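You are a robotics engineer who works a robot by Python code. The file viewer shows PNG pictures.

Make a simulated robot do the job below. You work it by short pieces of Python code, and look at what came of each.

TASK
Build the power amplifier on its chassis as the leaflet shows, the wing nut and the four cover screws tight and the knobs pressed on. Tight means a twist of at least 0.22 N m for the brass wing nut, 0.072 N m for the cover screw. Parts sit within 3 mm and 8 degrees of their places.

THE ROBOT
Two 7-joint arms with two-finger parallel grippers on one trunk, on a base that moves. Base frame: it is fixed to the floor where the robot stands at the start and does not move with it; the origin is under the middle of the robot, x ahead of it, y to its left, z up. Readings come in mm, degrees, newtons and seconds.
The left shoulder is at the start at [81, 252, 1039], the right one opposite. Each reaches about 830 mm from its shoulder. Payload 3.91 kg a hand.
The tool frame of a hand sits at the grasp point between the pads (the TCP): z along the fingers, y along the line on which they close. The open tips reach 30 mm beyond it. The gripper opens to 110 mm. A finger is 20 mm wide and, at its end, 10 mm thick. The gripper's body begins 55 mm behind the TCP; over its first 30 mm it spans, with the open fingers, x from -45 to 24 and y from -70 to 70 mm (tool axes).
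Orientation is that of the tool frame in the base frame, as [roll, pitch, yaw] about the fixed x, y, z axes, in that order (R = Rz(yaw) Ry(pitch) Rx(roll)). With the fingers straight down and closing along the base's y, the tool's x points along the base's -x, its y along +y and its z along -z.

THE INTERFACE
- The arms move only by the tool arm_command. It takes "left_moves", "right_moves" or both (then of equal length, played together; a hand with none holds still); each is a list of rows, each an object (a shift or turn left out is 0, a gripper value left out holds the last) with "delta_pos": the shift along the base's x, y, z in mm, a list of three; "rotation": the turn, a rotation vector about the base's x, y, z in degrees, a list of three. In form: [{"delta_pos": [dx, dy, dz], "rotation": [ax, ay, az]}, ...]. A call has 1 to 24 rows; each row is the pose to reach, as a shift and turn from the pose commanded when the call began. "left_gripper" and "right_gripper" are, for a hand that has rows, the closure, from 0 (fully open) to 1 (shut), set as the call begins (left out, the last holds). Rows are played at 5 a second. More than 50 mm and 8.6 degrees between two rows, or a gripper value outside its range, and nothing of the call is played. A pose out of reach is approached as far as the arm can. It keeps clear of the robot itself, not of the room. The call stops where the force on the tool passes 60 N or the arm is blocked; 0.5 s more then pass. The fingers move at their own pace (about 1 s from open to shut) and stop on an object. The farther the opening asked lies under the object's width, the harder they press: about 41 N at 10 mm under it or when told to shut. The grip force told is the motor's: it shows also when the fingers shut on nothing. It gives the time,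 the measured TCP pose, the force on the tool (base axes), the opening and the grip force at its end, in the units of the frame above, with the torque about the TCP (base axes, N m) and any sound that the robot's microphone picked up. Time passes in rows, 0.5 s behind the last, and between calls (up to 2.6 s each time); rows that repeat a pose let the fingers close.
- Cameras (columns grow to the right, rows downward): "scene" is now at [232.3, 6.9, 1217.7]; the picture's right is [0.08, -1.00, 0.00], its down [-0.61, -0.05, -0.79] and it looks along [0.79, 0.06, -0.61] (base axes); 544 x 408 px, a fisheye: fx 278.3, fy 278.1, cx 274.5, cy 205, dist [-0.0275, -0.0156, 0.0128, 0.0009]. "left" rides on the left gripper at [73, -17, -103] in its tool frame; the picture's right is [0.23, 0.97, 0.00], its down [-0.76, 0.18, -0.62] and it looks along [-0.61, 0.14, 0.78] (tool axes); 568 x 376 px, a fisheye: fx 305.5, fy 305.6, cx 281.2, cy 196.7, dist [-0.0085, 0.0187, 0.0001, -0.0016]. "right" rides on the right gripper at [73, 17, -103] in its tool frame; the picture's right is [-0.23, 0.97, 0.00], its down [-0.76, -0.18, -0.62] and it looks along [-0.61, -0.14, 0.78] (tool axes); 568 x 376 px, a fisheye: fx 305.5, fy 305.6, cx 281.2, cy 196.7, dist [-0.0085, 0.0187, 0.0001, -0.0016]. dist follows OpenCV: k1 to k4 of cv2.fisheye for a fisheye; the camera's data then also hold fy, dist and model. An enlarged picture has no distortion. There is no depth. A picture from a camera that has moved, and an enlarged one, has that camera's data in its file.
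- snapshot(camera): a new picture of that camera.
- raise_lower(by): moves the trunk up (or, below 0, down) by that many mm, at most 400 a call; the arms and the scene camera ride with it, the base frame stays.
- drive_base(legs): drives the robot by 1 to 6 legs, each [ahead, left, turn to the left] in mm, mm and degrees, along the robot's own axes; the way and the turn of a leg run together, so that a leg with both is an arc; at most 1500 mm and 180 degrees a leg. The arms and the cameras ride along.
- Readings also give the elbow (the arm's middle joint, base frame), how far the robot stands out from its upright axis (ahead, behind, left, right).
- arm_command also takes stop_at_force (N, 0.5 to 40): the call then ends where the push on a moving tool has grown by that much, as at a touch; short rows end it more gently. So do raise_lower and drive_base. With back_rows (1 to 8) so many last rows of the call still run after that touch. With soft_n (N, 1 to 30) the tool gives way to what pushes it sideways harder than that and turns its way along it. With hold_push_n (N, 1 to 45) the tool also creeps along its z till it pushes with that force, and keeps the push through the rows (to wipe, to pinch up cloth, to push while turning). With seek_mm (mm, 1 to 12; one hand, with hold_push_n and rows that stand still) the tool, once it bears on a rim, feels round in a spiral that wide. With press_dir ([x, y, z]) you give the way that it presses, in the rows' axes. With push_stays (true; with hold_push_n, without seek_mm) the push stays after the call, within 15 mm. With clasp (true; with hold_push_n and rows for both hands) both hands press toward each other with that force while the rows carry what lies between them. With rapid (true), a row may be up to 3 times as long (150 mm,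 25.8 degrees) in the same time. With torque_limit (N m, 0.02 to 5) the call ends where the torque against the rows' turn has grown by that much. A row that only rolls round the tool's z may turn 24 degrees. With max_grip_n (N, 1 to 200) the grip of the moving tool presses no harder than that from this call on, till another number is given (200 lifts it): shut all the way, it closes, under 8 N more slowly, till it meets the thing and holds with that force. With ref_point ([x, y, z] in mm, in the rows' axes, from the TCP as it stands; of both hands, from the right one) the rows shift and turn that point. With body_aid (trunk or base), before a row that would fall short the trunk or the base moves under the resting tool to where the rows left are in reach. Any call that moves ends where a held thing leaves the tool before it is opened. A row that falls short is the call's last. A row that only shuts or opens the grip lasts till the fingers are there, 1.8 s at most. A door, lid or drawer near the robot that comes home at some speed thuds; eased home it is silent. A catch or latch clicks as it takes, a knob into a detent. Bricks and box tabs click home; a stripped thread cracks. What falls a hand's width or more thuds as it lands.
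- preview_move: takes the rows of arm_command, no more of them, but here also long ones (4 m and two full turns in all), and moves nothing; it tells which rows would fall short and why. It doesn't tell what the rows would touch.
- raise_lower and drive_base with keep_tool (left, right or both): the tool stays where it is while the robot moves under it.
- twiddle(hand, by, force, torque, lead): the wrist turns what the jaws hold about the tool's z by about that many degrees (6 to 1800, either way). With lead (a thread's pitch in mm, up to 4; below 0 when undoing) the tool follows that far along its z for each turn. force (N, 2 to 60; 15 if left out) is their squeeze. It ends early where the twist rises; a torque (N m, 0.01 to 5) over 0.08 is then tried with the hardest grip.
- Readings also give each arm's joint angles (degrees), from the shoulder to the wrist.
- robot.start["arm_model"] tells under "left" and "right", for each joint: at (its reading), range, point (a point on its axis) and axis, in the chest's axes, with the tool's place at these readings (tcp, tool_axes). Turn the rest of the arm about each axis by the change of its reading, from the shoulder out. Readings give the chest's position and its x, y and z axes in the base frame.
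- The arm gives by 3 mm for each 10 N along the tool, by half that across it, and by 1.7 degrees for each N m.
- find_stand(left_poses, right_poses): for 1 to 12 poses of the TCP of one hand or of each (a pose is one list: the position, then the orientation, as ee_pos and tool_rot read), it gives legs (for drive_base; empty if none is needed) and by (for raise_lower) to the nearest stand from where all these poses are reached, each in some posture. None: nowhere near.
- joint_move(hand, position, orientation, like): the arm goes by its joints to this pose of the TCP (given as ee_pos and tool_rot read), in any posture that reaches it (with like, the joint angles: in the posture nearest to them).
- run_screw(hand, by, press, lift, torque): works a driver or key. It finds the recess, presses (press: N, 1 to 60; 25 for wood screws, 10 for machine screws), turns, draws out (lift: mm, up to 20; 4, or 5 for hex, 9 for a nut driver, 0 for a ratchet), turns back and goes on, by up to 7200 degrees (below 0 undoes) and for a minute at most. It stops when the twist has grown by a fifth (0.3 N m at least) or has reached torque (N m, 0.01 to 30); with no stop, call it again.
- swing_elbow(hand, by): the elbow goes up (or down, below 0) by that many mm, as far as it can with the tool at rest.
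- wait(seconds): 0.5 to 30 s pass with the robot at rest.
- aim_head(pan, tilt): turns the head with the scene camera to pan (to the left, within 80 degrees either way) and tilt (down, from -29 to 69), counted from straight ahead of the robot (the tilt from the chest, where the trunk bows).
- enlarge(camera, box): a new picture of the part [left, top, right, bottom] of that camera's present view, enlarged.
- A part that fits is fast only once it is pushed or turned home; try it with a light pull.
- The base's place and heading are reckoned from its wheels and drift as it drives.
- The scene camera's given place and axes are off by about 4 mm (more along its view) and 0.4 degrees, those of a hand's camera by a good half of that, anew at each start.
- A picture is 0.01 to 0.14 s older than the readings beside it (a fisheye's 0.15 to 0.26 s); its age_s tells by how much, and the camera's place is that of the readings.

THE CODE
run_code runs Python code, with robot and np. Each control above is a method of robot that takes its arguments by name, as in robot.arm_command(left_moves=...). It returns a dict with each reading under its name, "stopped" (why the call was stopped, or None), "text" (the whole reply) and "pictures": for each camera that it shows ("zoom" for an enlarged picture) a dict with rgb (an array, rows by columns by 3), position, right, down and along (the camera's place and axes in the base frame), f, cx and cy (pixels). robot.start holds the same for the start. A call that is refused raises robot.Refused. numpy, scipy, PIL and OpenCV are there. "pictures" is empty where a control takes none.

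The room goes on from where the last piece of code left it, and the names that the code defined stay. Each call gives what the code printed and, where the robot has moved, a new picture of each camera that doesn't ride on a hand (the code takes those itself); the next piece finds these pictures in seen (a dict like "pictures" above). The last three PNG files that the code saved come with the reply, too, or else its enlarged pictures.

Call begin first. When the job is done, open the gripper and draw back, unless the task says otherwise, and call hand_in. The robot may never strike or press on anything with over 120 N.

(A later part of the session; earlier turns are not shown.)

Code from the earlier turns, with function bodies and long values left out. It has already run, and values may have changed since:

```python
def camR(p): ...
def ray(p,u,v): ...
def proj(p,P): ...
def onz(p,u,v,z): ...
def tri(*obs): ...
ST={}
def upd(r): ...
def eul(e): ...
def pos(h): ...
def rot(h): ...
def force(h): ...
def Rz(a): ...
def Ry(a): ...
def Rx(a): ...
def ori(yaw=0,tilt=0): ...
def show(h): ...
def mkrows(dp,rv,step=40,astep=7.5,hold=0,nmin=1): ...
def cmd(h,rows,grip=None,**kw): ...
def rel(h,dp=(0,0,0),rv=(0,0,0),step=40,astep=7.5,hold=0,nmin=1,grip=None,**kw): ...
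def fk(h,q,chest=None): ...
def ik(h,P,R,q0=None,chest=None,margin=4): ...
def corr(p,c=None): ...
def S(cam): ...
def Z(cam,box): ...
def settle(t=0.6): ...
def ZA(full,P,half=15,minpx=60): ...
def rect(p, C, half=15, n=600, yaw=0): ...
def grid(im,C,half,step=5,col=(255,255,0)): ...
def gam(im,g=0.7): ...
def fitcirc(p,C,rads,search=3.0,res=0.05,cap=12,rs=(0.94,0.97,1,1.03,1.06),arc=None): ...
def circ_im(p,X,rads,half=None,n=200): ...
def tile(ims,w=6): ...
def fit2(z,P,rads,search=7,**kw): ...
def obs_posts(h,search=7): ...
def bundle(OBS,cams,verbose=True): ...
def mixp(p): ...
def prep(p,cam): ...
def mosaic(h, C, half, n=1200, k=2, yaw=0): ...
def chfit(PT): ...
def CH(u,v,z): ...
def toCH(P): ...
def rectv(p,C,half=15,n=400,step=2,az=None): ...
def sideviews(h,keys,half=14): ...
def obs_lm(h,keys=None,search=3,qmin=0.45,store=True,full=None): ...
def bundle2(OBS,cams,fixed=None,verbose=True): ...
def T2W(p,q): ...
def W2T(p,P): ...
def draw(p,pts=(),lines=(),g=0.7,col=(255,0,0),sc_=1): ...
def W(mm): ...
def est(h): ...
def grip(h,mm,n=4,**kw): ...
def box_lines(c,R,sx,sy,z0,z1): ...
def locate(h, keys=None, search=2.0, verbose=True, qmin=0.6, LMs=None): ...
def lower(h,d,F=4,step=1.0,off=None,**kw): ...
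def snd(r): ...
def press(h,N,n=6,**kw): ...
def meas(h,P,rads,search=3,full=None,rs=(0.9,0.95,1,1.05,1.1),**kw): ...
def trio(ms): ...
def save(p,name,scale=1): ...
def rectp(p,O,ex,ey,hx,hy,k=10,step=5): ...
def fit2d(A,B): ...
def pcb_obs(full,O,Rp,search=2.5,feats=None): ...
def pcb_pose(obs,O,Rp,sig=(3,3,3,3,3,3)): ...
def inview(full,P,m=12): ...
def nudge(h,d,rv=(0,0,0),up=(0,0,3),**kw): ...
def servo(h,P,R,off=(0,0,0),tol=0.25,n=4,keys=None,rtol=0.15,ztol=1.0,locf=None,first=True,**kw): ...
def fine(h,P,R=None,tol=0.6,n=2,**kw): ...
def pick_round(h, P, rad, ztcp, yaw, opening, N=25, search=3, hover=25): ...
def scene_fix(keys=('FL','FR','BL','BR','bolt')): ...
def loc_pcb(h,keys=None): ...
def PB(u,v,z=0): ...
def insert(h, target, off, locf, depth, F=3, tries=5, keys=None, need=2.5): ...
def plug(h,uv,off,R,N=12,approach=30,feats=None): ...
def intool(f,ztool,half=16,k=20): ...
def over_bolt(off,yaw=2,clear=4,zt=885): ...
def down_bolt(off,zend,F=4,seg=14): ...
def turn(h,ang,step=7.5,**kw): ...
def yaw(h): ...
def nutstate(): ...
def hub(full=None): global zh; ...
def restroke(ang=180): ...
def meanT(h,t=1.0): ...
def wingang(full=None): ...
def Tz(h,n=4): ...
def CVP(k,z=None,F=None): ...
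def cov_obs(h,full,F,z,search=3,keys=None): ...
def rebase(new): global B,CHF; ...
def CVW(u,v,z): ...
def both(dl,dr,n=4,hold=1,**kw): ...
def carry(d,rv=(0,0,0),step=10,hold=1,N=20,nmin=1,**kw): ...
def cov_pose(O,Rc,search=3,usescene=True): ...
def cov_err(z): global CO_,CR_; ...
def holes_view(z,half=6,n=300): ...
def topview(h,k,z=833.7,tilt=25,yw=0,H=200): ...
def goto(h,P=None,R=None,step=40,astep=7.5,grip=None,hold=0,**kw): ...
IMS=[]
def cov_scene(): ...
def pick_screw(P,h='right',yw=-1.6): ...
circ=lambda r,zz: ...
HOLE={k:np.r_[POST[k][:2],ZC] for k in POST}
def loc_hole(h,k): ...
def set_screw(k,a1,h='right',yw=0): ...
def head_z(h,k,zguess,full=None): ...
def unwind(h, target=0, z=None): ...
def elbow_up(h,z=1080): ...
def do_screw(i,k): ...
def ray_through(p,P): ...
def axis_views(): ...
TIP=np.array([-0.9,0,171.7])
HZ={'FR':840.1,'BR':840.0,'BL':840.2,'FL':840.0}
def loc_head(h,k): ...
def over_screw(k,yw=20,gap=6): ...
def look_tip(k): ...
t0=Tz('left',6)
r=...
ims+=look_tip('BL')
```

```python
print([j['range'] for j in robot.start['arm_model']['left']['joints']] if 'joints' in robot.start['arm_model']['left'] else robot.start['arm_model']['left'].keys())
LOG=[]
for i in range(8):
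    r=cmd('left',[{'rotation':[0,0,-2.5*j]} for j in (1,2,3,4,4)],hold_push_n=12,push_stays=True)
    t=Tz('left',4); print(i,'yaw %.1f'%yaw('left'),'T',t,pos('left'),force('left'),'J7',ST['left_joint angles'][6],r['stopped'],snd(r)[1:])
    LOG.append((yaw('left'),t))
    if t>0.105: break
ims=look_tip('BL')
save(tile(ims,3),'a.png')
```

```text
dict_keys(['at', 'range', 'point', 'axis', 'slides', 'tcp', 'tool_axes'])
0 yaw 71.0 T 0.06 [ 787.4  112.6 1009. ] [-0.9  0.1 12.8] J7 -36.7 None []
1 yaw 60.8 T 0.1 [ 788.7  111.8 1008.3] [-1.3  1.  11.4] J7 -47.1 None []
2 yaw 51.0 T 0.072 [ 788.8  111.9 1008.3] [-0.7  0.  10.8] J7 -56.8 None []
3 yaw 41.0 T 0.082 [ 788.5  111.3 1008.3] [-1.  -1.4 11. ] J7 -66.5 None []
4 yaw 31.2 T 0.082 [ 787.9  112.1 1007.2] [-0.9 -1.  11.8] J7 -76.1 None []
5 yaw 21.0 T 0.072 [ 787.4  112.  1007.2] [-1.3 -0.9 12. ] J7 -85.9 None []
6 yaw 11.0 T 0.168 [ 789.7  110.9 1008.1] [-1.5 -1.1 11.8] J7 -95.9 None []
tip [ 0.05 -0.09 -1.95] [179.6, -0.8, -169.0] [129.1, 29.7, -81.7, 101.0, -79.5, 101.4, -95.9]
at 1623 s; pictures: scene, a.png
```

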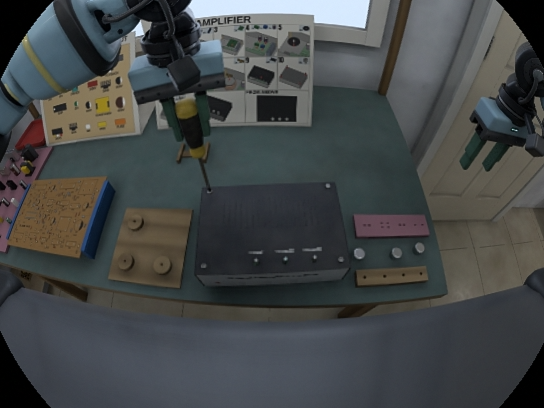

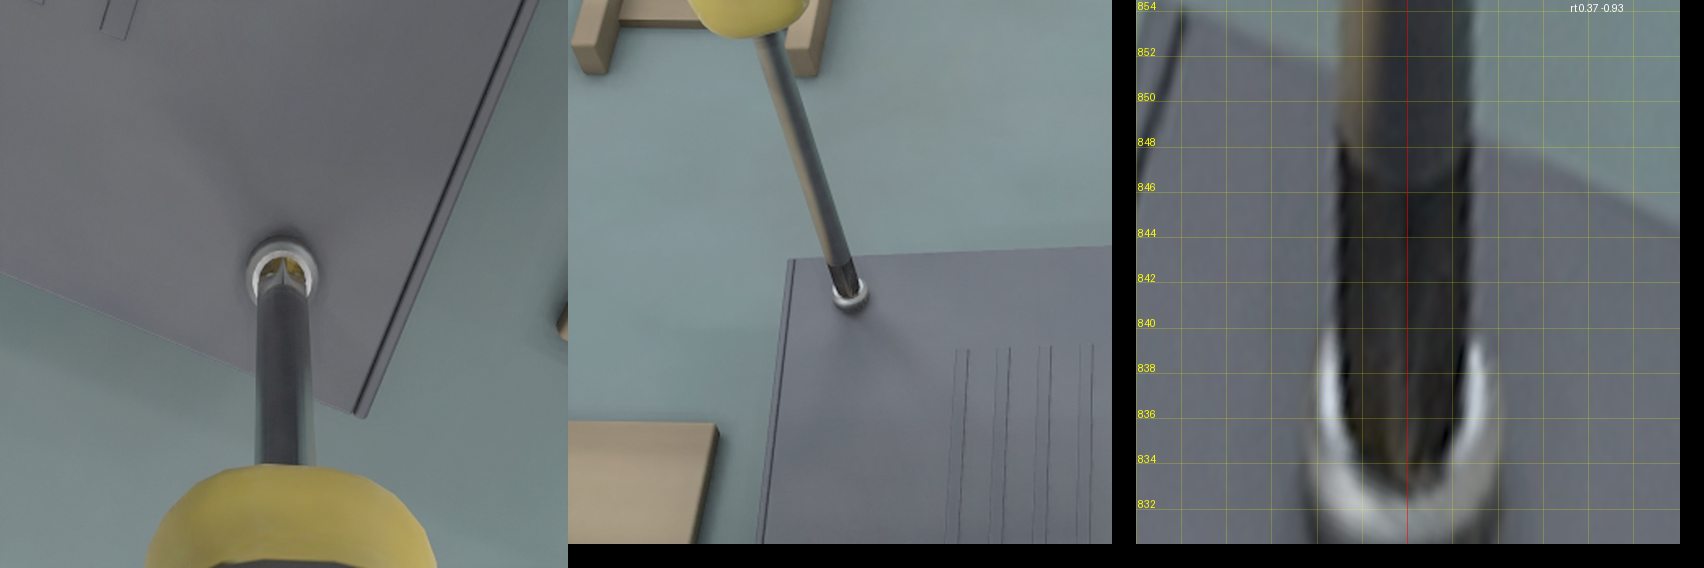

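```python
print(robot.start['arm_model']['left']['range'])
print('T',Tz('left',8),force('left'))
r=cmd('left',[{'rotation':[0,0,-a]} for a in (0.7,1.5,1.5)],hold_push_n=12,push_stays=True)
print('yaw %.1f'%yaw('left'),'T',Tz('left',8),force('left'),snd(r)[1:])
save(tile(look_tip('BL'),3),'a.png')
```

```text
[[-66.0, 170.0], [-23.0, 147.0], [-147.0, 147.0], [2.0, 144.0], [-164.0, 164.0], [-115.0, 115.0], [-172.0, 172.0]]
T 0.108 [-1.5 -1.4 12.1]
yaw 9.8 T 0.109 [-1.6 -1.4  9.9] []
tip [ 0.28 -0.01 -2.44] [179.5, -0.8, -170.6] [129.0, 29.7, -81.5, 100.9, -79.6, 101.5, -97.6]
at 1632 s; pictures: scene, a.png
```

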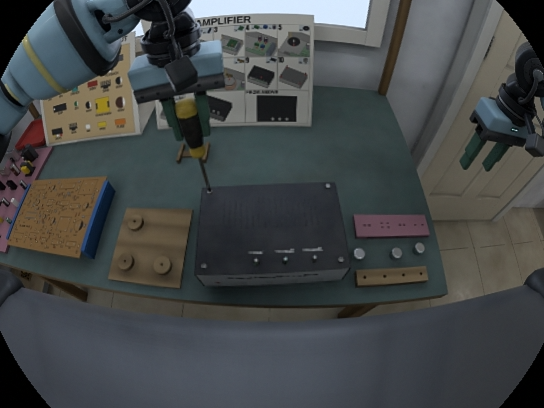

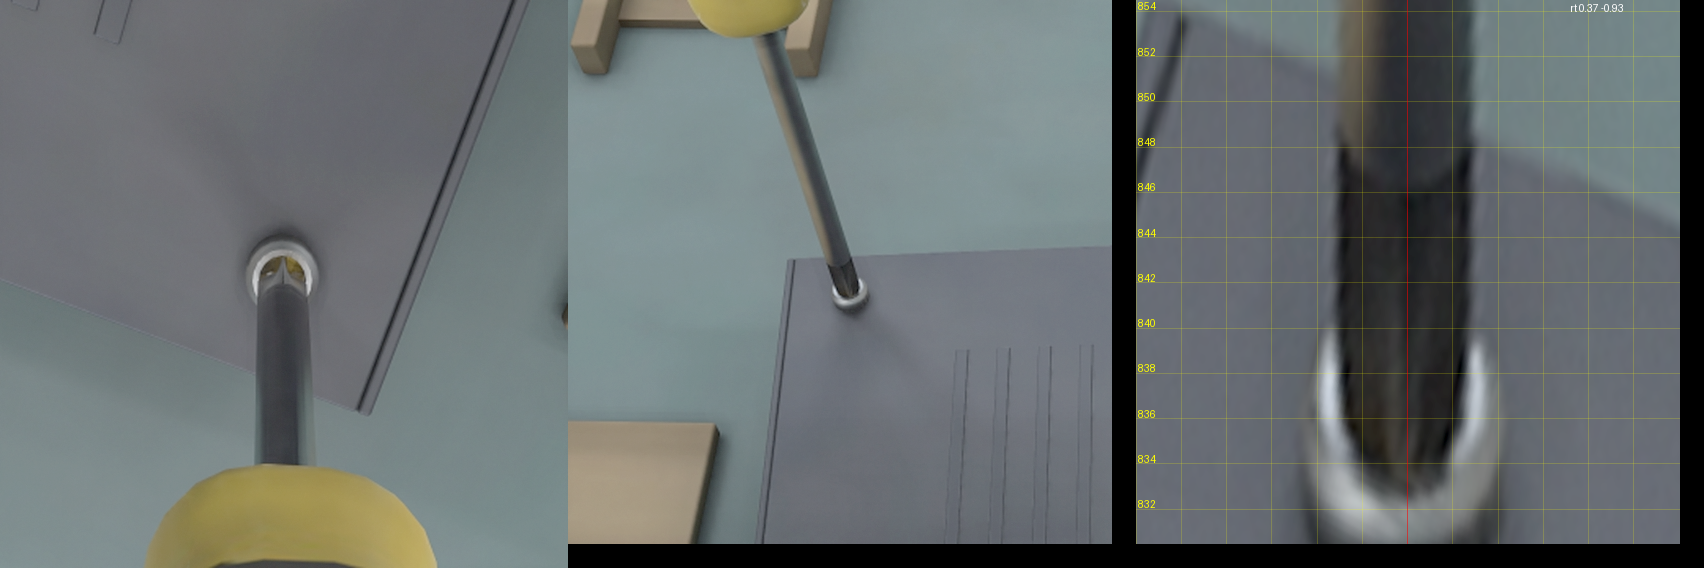

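```python
for i in range(8):
    r=cmd('left',[{'rotation':[0,0,-2*j]} for j in (1,2,3,3)],hold_push_n=12,push_stays=True)
    v=[]
    for j in range(6): settle(0.5); v.append(ST['left_ft_torque'][2])
    t=np.mean(v); print(i,'yaw %.1f'%yaw('left'),'T %.3f'%t,v,pos('left'),force('left'),'J7',ST['left_joint angles'][6],r['stopped'],snd(r)[1:])
    LOG.append((yaw('left'),t))
    if t>0.15: break
save(tile(look_tip('BL'),3),'a.png')
```

```text
0 yaw 3.7 T 0.175 [0.23, 0.19, 0.12, 0.16, 0.16, 0.19] [ 789.6  111.4 1008.1] [-1.6 -1.3 11.8] J7 -103.2 None []
tip [ 0.1  -0.37 -2.53] [179.8, -0.7, -176.3] [128.7, 29.8, -81.1, 101.2, -79.9, 101.7, -103.2]
at 1637 s; pictures: scene, a.png
```

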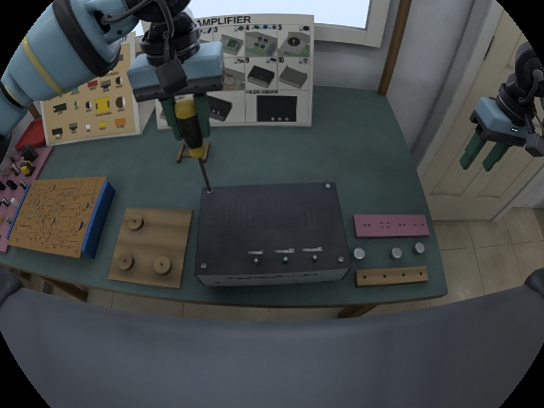

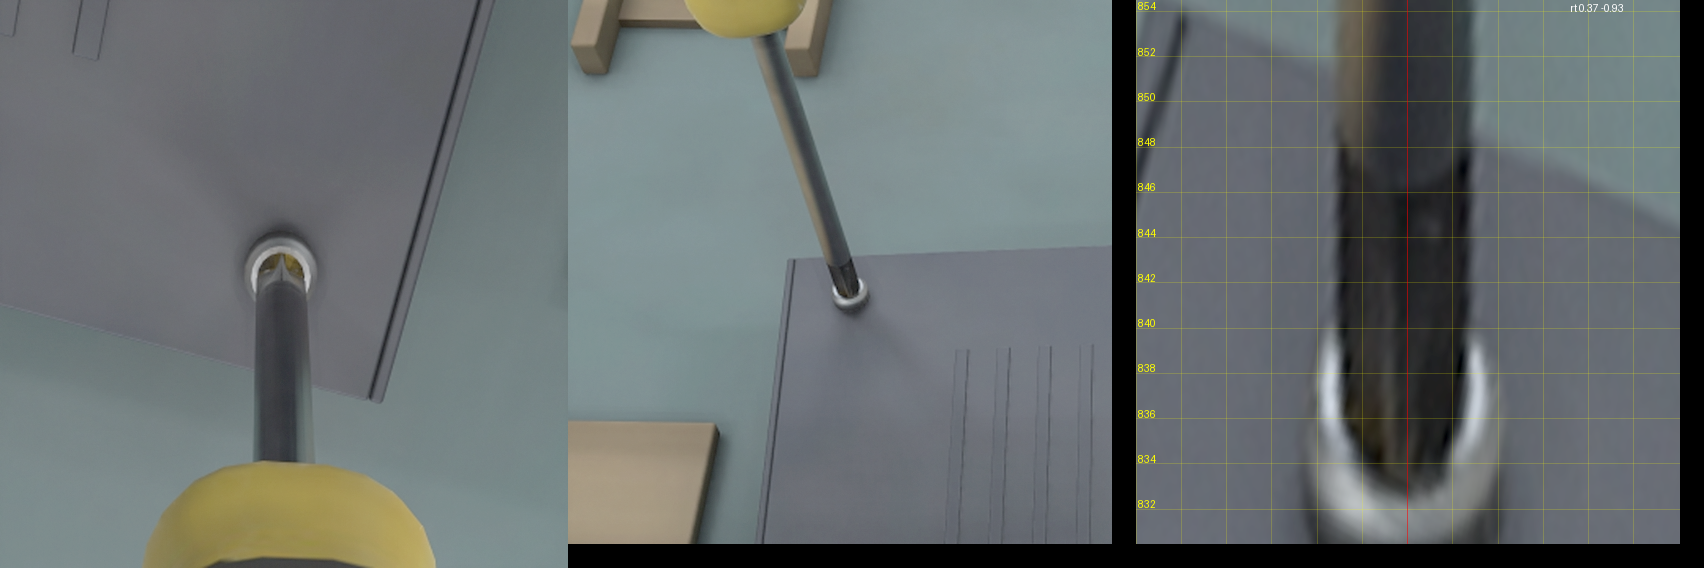

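```python
t=Tz('left',8); print('sustained',t)
if t<0.17:
    r=cmd('left',[{'rotation':[0,0,-a]} for a in (1.2,2.5,2.5)],hold_push_n=12,push_stays=True)
    print('yaw %.1f'%yaw('left'),'T',Tz('left',4),Tz('left',6),force('left'),snd(r)[1:])
# ease off the twist by a degree and lift
r=cmd('left',[{'rotation':[0,0,1.0]},{'rotation':[0,0,1.0],'delta_pos':[0,0,2]},{'rotation':[0,0,1.0],'delta_pos':[0,0,5]},{'rotation':[0,0,1.0],'delta_pos':[0,0,10]},{'rotation':[0,0,1.0],'delta_pos':[0,0,15]}])
show('left')
IMS.clear()
print(head_z('left','BL',838.2))
save(tile(look_tip('BL')+IMS,3),'a.png')
```

```text
sustained 0.138
yaw 1.5 T 0.148 0.132 [-1.  -1.3 11.8] []
left pos [ 790.6  113.4 1016.5] rot [179.3, -0.6, -178.4] F [-0.5 -0.4 -0.6] T [0.0, -0.01, 0.01] w 28.8 g 41.0 J [129.4, 29.5, -80.5, 100.4, -79.6, 102.9, -105.4] stop: None
(np.float64(836.4808431374746), np.float64(0.962929870218724))
tip [2.27 1.99 7.25] [179.3, -0.6, -178.5] [129.4, 29.4, -80.5, 100.4, -79.5, 102.9, -105.4]
at 1649 s; pictures: scene, a.png
```

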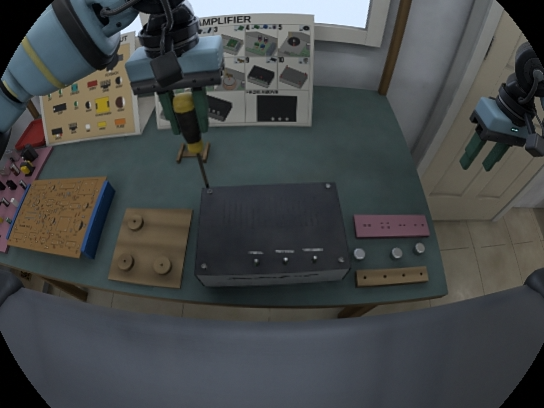

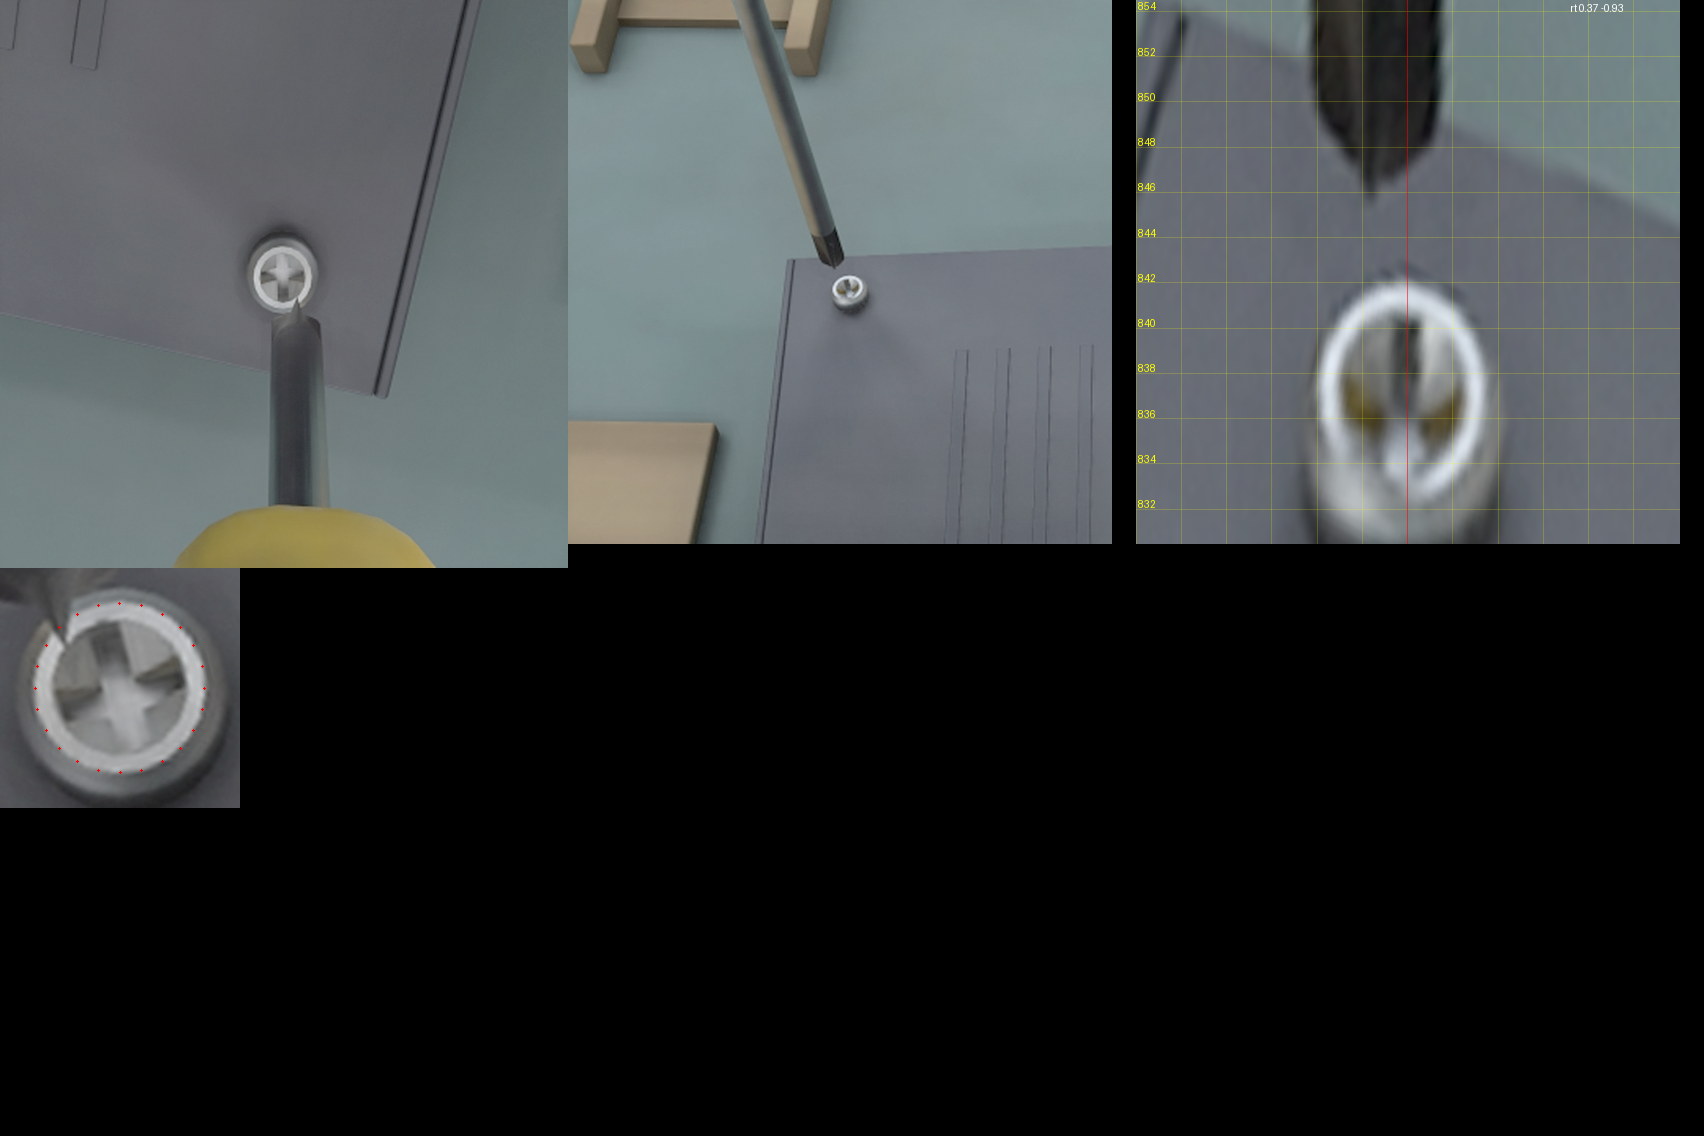

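```python
ims=over_screw('FL')
save(tile(ims,3),'a.png'); show('left')
```

```text
head q 0.96 [-0.02 -0.22]
  err [-0.9  -0.34 -0.37] [ 0.17 -0.39 -0.22]
  head q 0.83 [-0.14 -0.12]
  err [-0.04  0.42  1.74] [ 0.15 -0.35 -0.19]
  head q 0.93 [0.38 0.54]
  err [ 0.08  0.26 -1.62] [ 0.16 -0.39 -0.24]
  head q 0.93 [ 0.38 -0.74]
  err [-0.02 -0.05 -0.37] [ 0.2  -0.37 -0.26]
tip [ 0.19 -0.34  6.69] [180.0, -0.4, -159.8] [139.6, 34.7, -84.1, 129.3, -67.2, 92.6, -63.5]
left pos [ 643.7  106.8 1018.5] rot [180.0, -0.4, -159.8] F [ 0.1  0.7 -0.6] T [-0.03, -0.04, 0.04] w 28.8 g 40.9 J [139.6, 34.7, -84.1, 129.3, -67.2, 92.6, -63.5] stop: None
at 1660 s; pictures: scene, a.png
```

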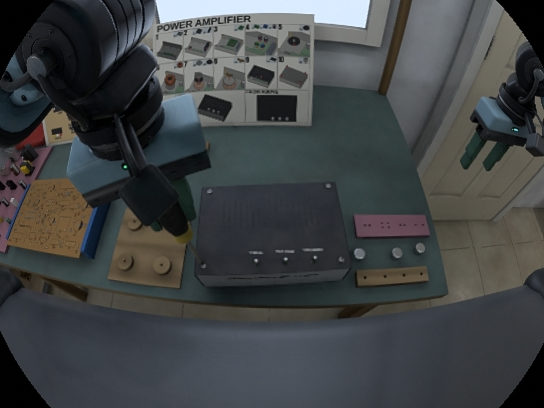

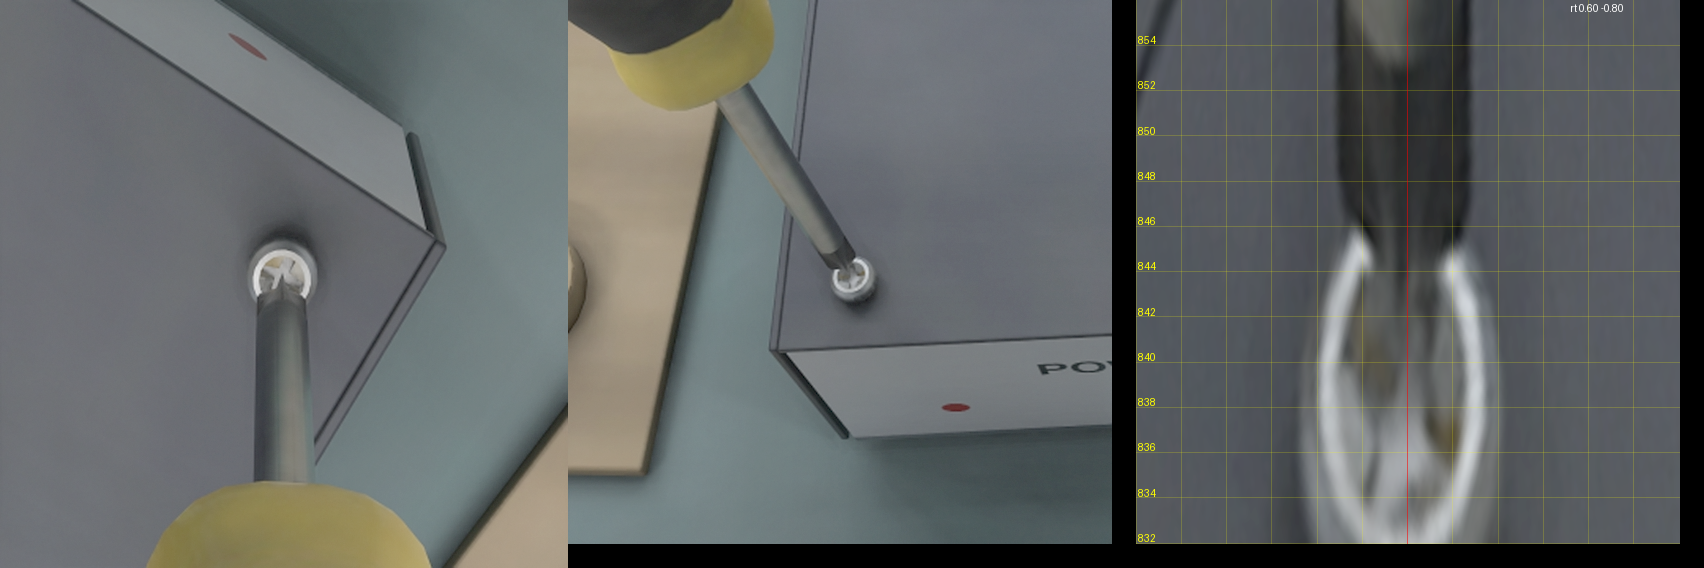

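```python
r=upd(robot.run_screw(hand='left',by=300,press=10,lift=4,torque=0.16))
print(r['text'][:1500])
show('left')
save(tile(look_tip('FL'),3),'a.png')
```

```text
clock: 1695.0
left_ee_pos: [643.7, 109.0, 1010.6]
left_tool_rot: [179.8, 0.0, -18.2]
left_contact_force: [0.2, -0.4, 0.2]
left_ft_torque: [-0.02, 0.01, 0.01]
left_width: 28.8
left_gripper_force: 41.2
left_joint angles: [143.6, 35.2, -89.1, 130.1, -66.8, 88.6, 76.8]
left_elbow: [644.1, 418.6, 1195.3]
right_ee_pos: [760.4, -359.0, 979.3]
right_tool_rot: [180.0, 0.2, -179.9]
right_contact_force: [-0.5, -0.8, -0.3]
right_ft_torque: [-0.01, 0.01, 0.02]
right_width: 50.4
right_gripper_force: 0.1
right_joint angles: [113.9, 65.7, -65.9, 111.3, -86.3, 107.4, -134.8]
right_elbow: [531.7, -542.2, 1074.7]
trunk travel left (down, up): [-348.0, 167.0]
robot x, y, heading: [302.1, -0.1, -0.1]
stands out: [514.0, 307.0, 480.0, 619.0]
chest position: [357.9, -0.8, 1094.2]
chest axes: [[0.8579, -0.0033, -0.5139], [0.0039, 1.0, 0.0001], [0.5139, -0.0021, 0.8579]]
head pan, tilt: [0.0, 58.0]
stops so far: 2, the hardest at 72 N
turned: 298.0
left pos [ 643.7  109.  1010.6] rot [179.8, 0.0, -18.2] F [ 0.2 -0.4  0.2] T [-0.02, 0.01, 0.01] w 28.8 g 41.2 J [143.6, 35.2, -89.1, 130.1, -66.8, 88.6, 76.8] stop: None
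tip [ 0.09  1.63 -1.47] [179.8, 0.0, -18.2] [143.6, 35.2, -89.1, 130.1, -66.8, 88.6, 76.8]
at 1695 s; pictures: scene, a.png
```

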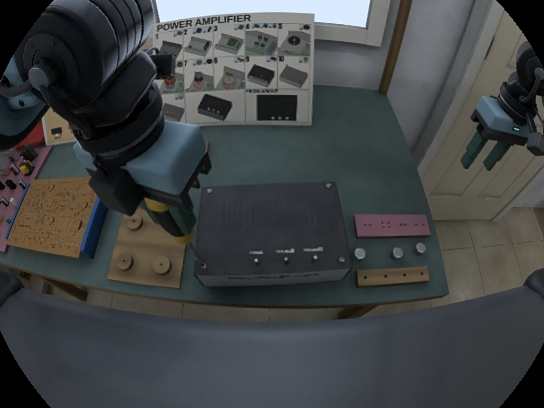

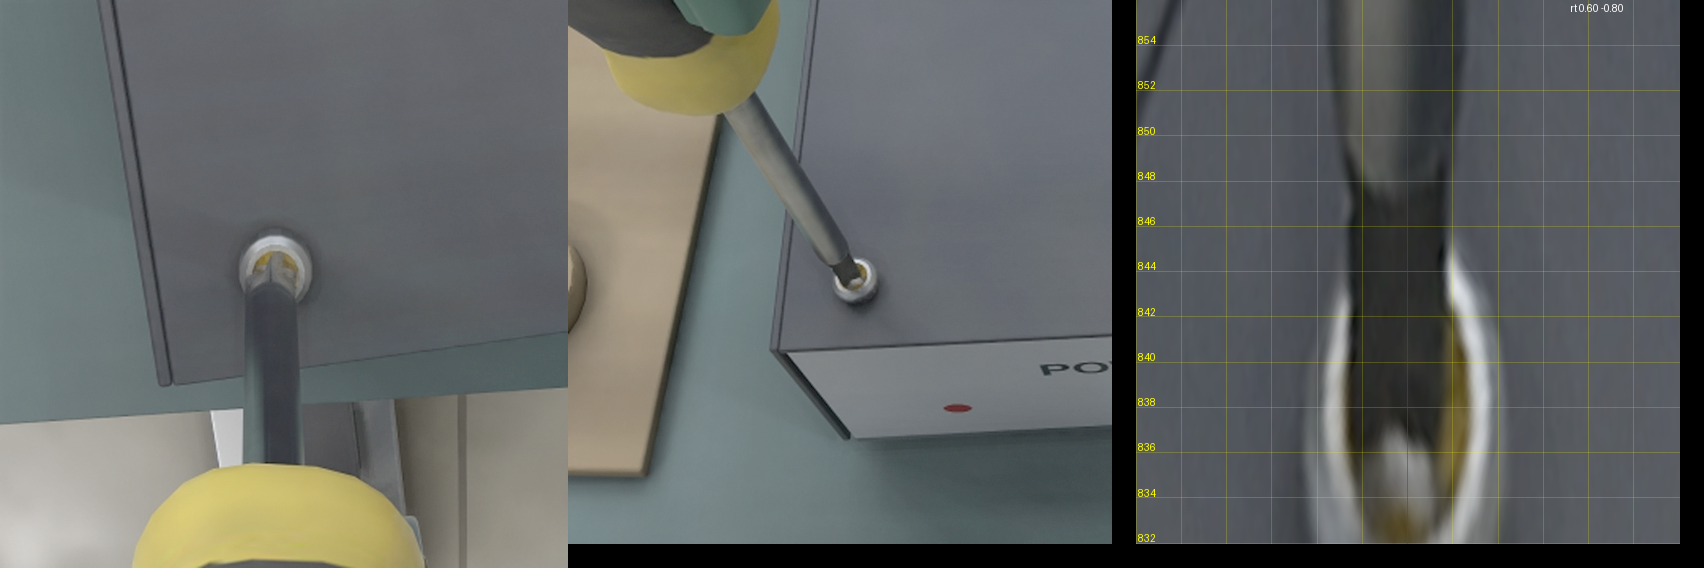

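```python
def hstep(a,N=10,nr=None):
    n=nr or int(np.ceil(abs(a)/7.9))
    rows=[{'rotation':[0,0,-a*j/n]} for j in range(1,n+1)]
    rp=rot('left').apply(TIP)
    return cmd('left',rows,hold_push_n=N,push_stays=True,ref_point=[float(x) for x in rp])
def stroke(step=23,N=10,Tstop=0.13,nT=3,j7min=-160,nmax=30):
    for i in range(nmax):
        if ST['left_joint angles'][6]-step<j7min: return 'end'
        r=hstep(step,N); v=[ST['left_ft_torque'][2]]
        for j in range(nT): settle(0.5); v.append(ST['left_ft_torque'][2])
        t=np.mean(v); print('  yaw %.1f T %.3f'%(yaw('left'),t),v,pos('left'),force('left'),'J7',ST['left_joint angles'][6],r['stopped'],snd(r)[1:])
        if r['stopped']: return 'stopped'
        if t>Tstop: return 'twist'
    return 'nmax'
press('left',10,n=6,push_stays=True)
print(stroke())
save(tile(look_tip('FL'),3),'a.png')
```

```text
press [ 642.1  107.  1008.8] [-0.4  0.2  7.4] [-0.07, -0.03, 0.02] ['stops so far: 2, the hardest at 72 N']
  yaw 138.9 T -0.005 [-0.01, 0.0, 0.0, -0.01] [ 643.2  107.3 1008.1] [-0.8 -0.6  9.5] J7 55.5 None []
  yaw 116.0 T -0.007 [-0.01, 0.0, 0.01, -0.03] [ 643.8  106.7 1009.1] [0.9 0.2 9. ] J7 33.1 None []
  yaw 92.8 T -0.010 [0.0, 0.0, -0.02, -0.02] [ 642.3  105.3 1008.4] [0.  0.2 9.2] J7 11.2 None []
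  yaw 69.7 T -0.002 [0.02, 0.0, -0.03, 0.0] [ 641.9  105.9 1008.3] [-0.2  0.3  9.6] J7 -10.9 None []
  yaw 47.1 T 0.007 [0.01, 0.02, 0.01, -0.01] [ 642.8  106.3 1008.2] [ 0.3 -1.2  9.2] J7 -33.1 None []
  yaw 24.0 T -0.005 [-0.01, 0.01, -0.01, -0.01] [ 641.3  107.4 1009.2] [-0.6  0.5  9.3] J7 -55.1 None []
  yaw 0.6 T 0.007 [0.01, -0.01, 0.01, 0.02] [ 641.9  107.6 1008.9] [ 0.4 -0.7  9.8] J7 -77.8 None []
  yaw -22.1 T -0.005 [-0.01, 0.0, -0.03, 0.02] [ 642.1  109.6 1009.1] [-0.2 -1.  10.5] J7 -100.1 None []
  yaw -45.1 T 0.013 [0.01, 0.0, 0.0, 0.04] [ 642.3  110.  1009.1] [-1.  -1.2 10.4] J7 -122.7 None []
  yaw -68.2 T -0.003 [-0.02, -0.01, 0.03, -0.01] [ 643.3  109.2 1007.7] [-2.1 -1.1 10.5] J7 -145.3 None []
end
tip [-0.7  -0.36 -3.03] [-179.4, 0.5, 111.8] [115.7, 29.4, -60.7, 130.2, -75.4, 112.5, -145.3]
at 1722 s; pictures: scene, a.png
```

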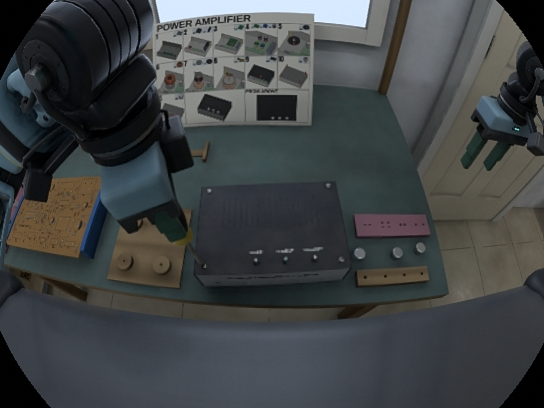

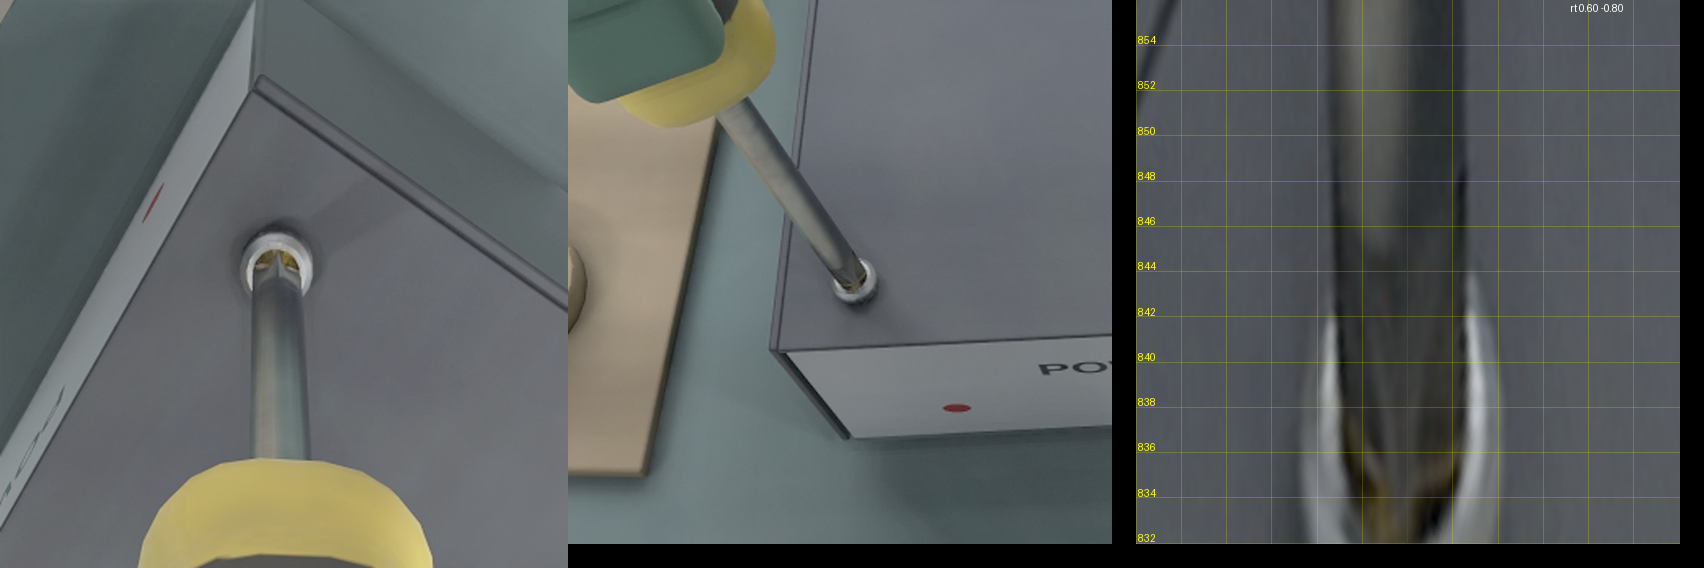

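```python
def rewind(k,ang=270,N=10):
    y0=yaw('left')
    rel('left',[0,0,12],step=4,hold=1)
    n=int(np.ceil(ang/22.5))
    cmd('left',[{'rotation':list((Rz(ang*j/n)).as_rotvec(degrees=True)) if False else [0,0,ang/2*j/(n//2)]} for j in range(1,n//2+1)])
    cmd('left',[{'rotation':[0,0,ang/2*j/(n//2)]} for j in range(1,n//2+1)])
    R=ori(y0+ang+1.0); T=np.r_[HOLE[k][:2],HZ[k]+5]
    servo('left',T,R,TIP,locf=loc_head,keys=k,rtol=0.5,tol=0.7,ztol=2.5,n=3)
    r=rel('left',[0,0,-9],step=1.5,hold=1,stop_at_force=3)
    press('left',N,n=6,push_stays=True)
    settle(0.5); fl=S('left'); print('tip',T2W(fl,TIP)-np.r_[HOLE[k][:2],HZ[k]],ST['left_joint angles'])
HZ['FL']=838.9
try:
    rewind('FL')
except Exception as e: print('ERR',repr(e))
save(tile(look_tip('FL'),3),'a.png')
```

```text
head q 0.48 [ 0.26 -0.8 ]
  err [-2.16 -1.94 -2.24] [0.11 0.19 1.  ]
  head q 0.44 [0.3 0.6]
  err [1.2  0.04 2.19] [ 0.21  0.21 -0.  ]
  head q 0.44 [-0.82 -1.3 ]
  err [-0.68  1.3  -1.25] [0.21 0.16 0.01]
  head q 0.43 [-1.12 -0.2 ]
  err [ 0.33 -0.89  0.79] [0.14 0.19 0.02]
press [ 644.   108.4 1008.5] [-0.6 -0.4  6.7] [-0.12, 0.09, -0.01] ['stops so far: 2, the hardest at 72 N']
tip [ 0.03 -0.3  -2.07] [149.9, 35.3, -95.4, 130.4, -64.8, 83.4, 115.5]
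tip [ 0.03 -0.3  -2.07] [179.5, 0.0, 22.6] [149.9, 35.3, -95.4, 130.4, -64.8, 83.4, 115.5]
at 1736 s; pictures: scene, a.png
```

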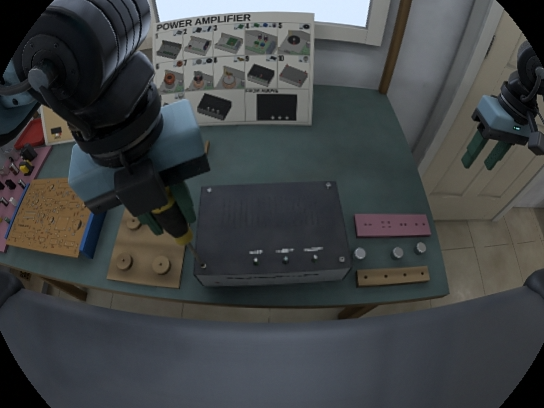

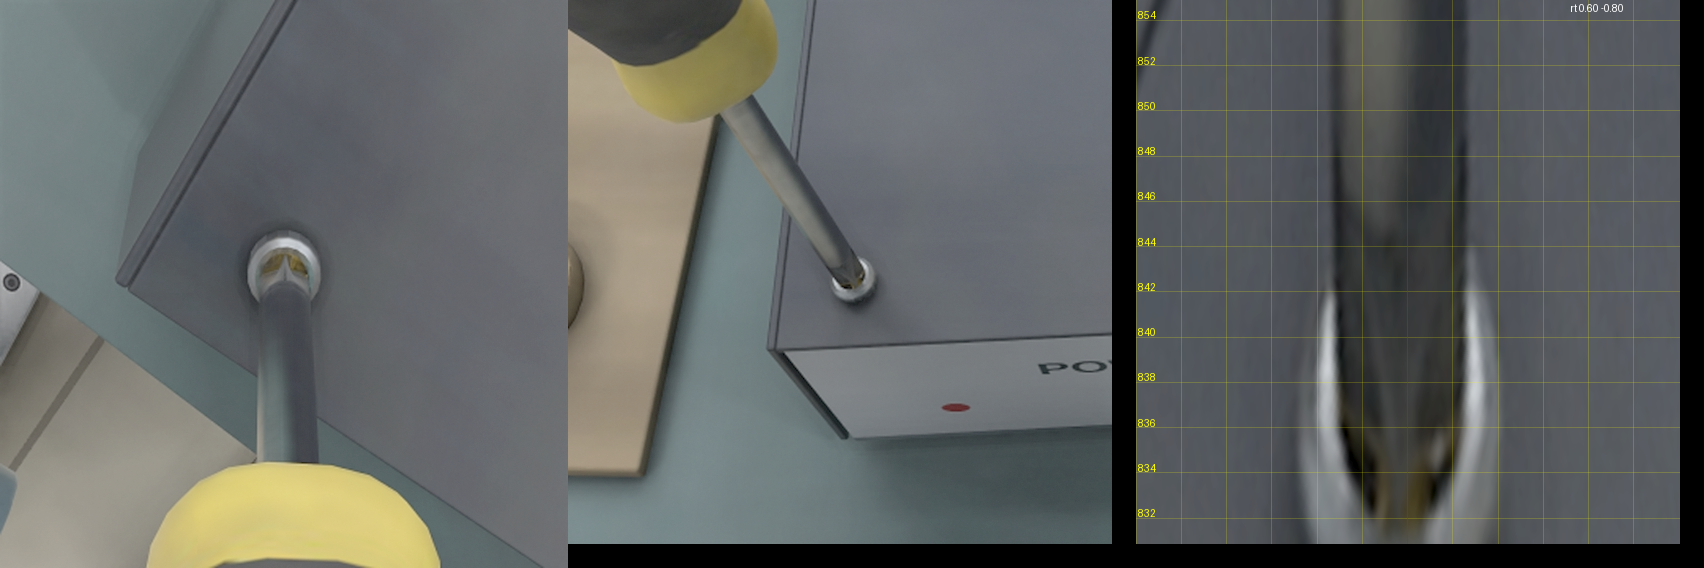

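```python
res=stroke(step=20,Tstop=0.07); print(res)
if res=='twist':
    print(stroke(step=7,N=12,Tstop=0.135,nT=5))
save(tile(look_tip('FL'),3),'a.png')
```

```text
yaw -177.1 T -0.003 [-0.02, 0.0, 0.0, 0.01] [ 644.2  106.3 1009. ] [-0.3  1.  10.1] J7 96.6 None []
  yaw 162.6 T 0.013 [0.0, 0.0, 0.0, 0.05] [ 643.6  108.2 1007.1] [-1.2  0.2  8.2] J7 77.4 None []
  yaw 143.1 T -0.007 [-0.03, 0.01, 0.0, -0.01] [ 644.6  107.2 1008.9] [-0.9  0.8  9.9] J7 58.7 None []
  yaw 123.0 T 0.013 [0.0, 0.02, 0.02, 0.01] [ 644.4  107.1 1008.8] [-0.8  0.   8.7] J7 39.7 None []
  yaw 102.8 T 0.003 [0.0, -0.02, 0.02, 0.01] [ 641.9  107.4 1007.5] [-0.1  0.4 10.2] J7 20.9 None []
  yaw 82.8 T 0.005 [0.01, -0.01, 0.0, 0.02] [ 642.7  105.3 1008.7] [-0.7  0.2  8.2] J7 1.4 None []
  yaw 63.0 T 0.015 [0.01, 0.03, 0.02, 0.0] [ 642.7  107.7 1008.9] [ 0.3  0.5 10.8] J7 -17.5 None []
  yaw 42.8 T -0.005 [-0.04, 0.01, 0.0, 0.01] [ 642.3  107.8 1008.9] [-0.9  0.7 10.8] J7 -36.8 None []
  yaw 23.1 T 0.020 [0.04, 0.02, 0.01, 0.01] [ 641.9  106.4 1008.3] [ 0.6  0.4 10.2] J7 -55.8 None []
  yaw 2.9 T 0.010 [0.01, -0.01, 0.02, 0.02] [ 642.3  106.4 1008.3] [-0.2  1.7  9.8] J7 -75.4 None []
  yaw -17.2 T 0.007 [0.03, 0.0, 0.01, -0.01] [ 641.8  106.2 1008.2] [-0.3  0.2  7.4] J7 -94.4 None []
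  yaw -37.0 T -0.003 [0.02, 0.01, 0.0, -0.04] [ 642.6  107.  1008. ] [-0.3 -0.1  9.9] J7 -114.1 None []
  yaw -57.1 T 0.037 [0.04, 0.04, 0.05, 0.02] [ 642.4  107.5 1006.7] [-1.1 -0.2 10.1] J7 -133.5 None []
  yaw -77.0 T 0.050 [0.09, 0.07, 0.02, 0.02] [ 643.3  107.8 1007.1] [-0.5 -0.1  7.5] J7 -153.1 None []
end
tip [ 0.43 -0.27 -3.26] [-180.0, 0.2, 103.0] [115.2, 28.3, -59.7, 130.3, -75.5, 114.0, -153.1]
at 1773 s; pictures: scene, a.png
```

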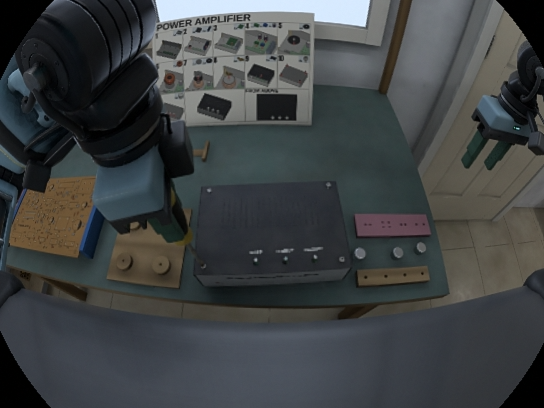

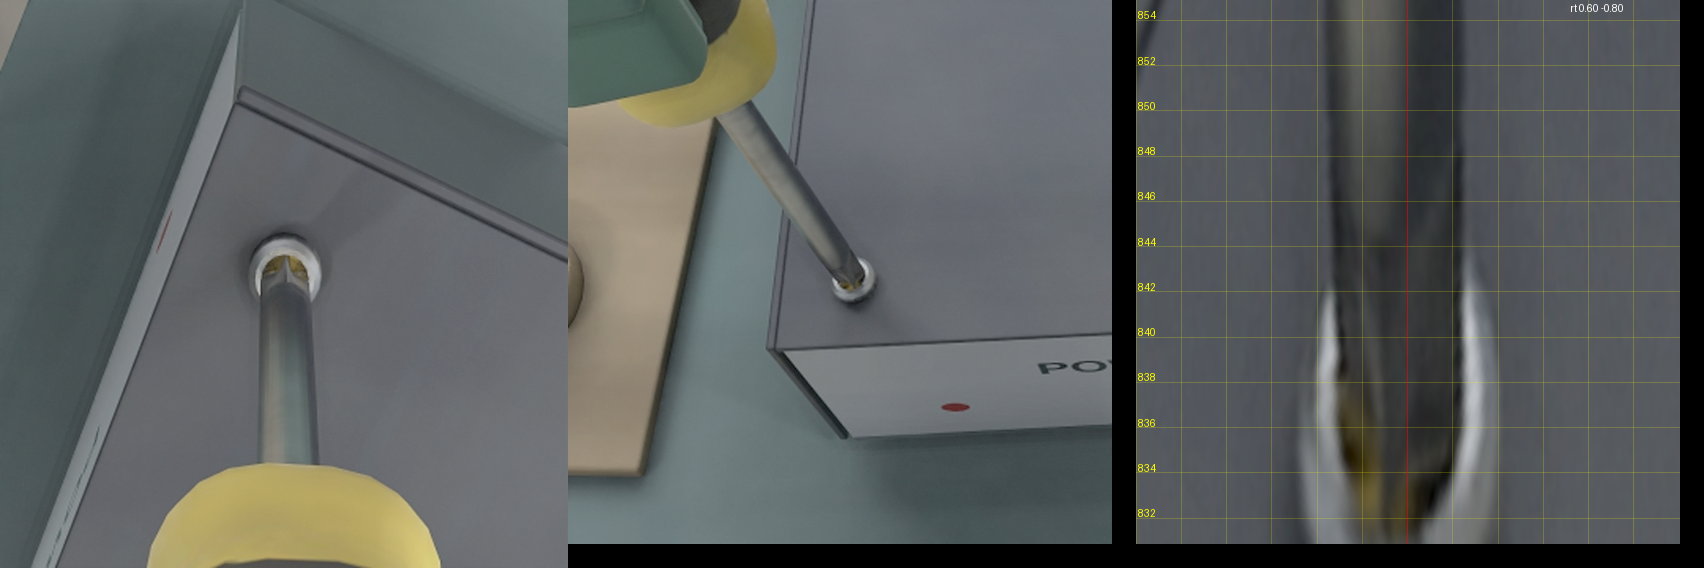

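```python
def rewind(k,ang=270,N=10):
    y0=yaw('left')
    rel('left',[0,0,18],step=4,hold=1)
    m=int(np.ceil(ang/2/22.6))
    for _ in range(2): cmd('left',[{'rotation':[0,0,ang/2*j/m]} for j in range(1,m+1)])
    R=ori(y0+ang+2.0); T=np.r_[HOLE[k][:2],HZ[k]+12]
    servo('left',T,R,TIP,locf=loc_head,keys=k,rtol=0.5,tol=0.7,ztol=2.5,n=3)
    r=rel('left',[0,0,-17],step=1.5,hold=1,stop_at_force=3)
    press('left',N,n=6,push_stays=True)
    settle(0.5); fl=S('left'); d=T2W(fl,TIP)-np.r_[HOLE[k][:2],HZ[k]]; print('tip',d,ST['left_joint angles'])
    return d
HZ['FL']=838.3
d=rewind('FL',180)
ims=look_tip('FL')
if d[2]<-1.0:
    print(stroke(step=7,N=12,Tstop=0.14,nT=5))
save(tile(ims+look_tip('FL'),3),'a.png')
```

```text
head q 0.81 [ 0.68 -0.1 ]
  err [ 0.39 -1.21 -0.43] [ 0.17 -0.26  2.33]
  head q 0.61 [-0.06  1.04]
  err [ 1.19 -0.61  0.39] [ 0.23 -0.29 -0.13]
  head q 0.51 [-1.18 -0.48]
  err [ 0.12  0.41 -0.61] [ 0.26 -0.19 -0.17]
press [ 645.   106.  1008.2] [-1.8  0.7  9.9] [0.09, 0.32, -0.01] ['stops so far: 2, the hardest at 72 N']
tip [-0.16  0.59 -1.68] [148.1, 34.6, -94.2, 129.3, -64.9, 84.9, 18.1]
tip [-0.16  0.59 -1.68] [179.5, 0.3, -75.0] [148.1, 34.6, -94.2, 129.3, -64.9, 84.9, 18.1]
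  yaw 98.2 T 0.033 [0.12, 0.05, 0.0, 0.04, 0.0, -0.01] [ 643.   106.3 1007.3] [-0.7  1.6 10.4] J7 12.1 None []
  yaw 91.2 T 0.050 [0.11, 0.07, 0.0, 0.04, 0.04, 0.04] [ 642.8  106.9 1007.3] [-1.8  1.6 12.9] J7 5.4 None []
  yaw 84.1 T 0.065 [0.15, 0.08, 0.03, 0.07, 0.02, 0.04] [ 643.1  105.5 1007.5] [-1.7  0.3 12. ] J7 -1.1 None []
  yaw 77.2 T 0.095 [0.15, 0.06, 0.1, 0.05, 0.11, 0.1] [ 643.1  104.8 1007.5] [-0.4  1.4 12.3] J7 -7.5 None []
  yaw 70.3 T 0.083 [0.17, 0.05, 0.09, 0.06, 0.08, 0.05] [ 643.1  105.5 1007.5] [-1.6  2.  11.9] J7 -14.2 None []
  yaw 63.5 T 0.095 [0.19, 0.08, 0.07, 0.09, 0.09, 0.05] [ 642.5  104.7 1007.1] [-0.7  1.3 13.5] J7 -20.5 None []
  yaw 56.2 T 0.120 [0.21, 0.05, 0.13, 0.09, 0.13, 0.11] [ 643.9  106.4 1007.7] [-1.5  1.7 10.2] J7 -27.5 None []
  yaw 49.4 T 0.147 [0.15, 0.13, 0.13, 0.17, 0.13, 0.17] [ 642.   104.4 1008.1] [-1.   2.2 11.9] J7 -33.5 None []
twist
tip [ 0.61 -0.71 -2.09] [180.0, 0.4, -130.6] [140.1, 34.2, -85.6, 130.1, -68.3, 91.5, -33.5]
at 1812 s; pictures: scene, a.png
```

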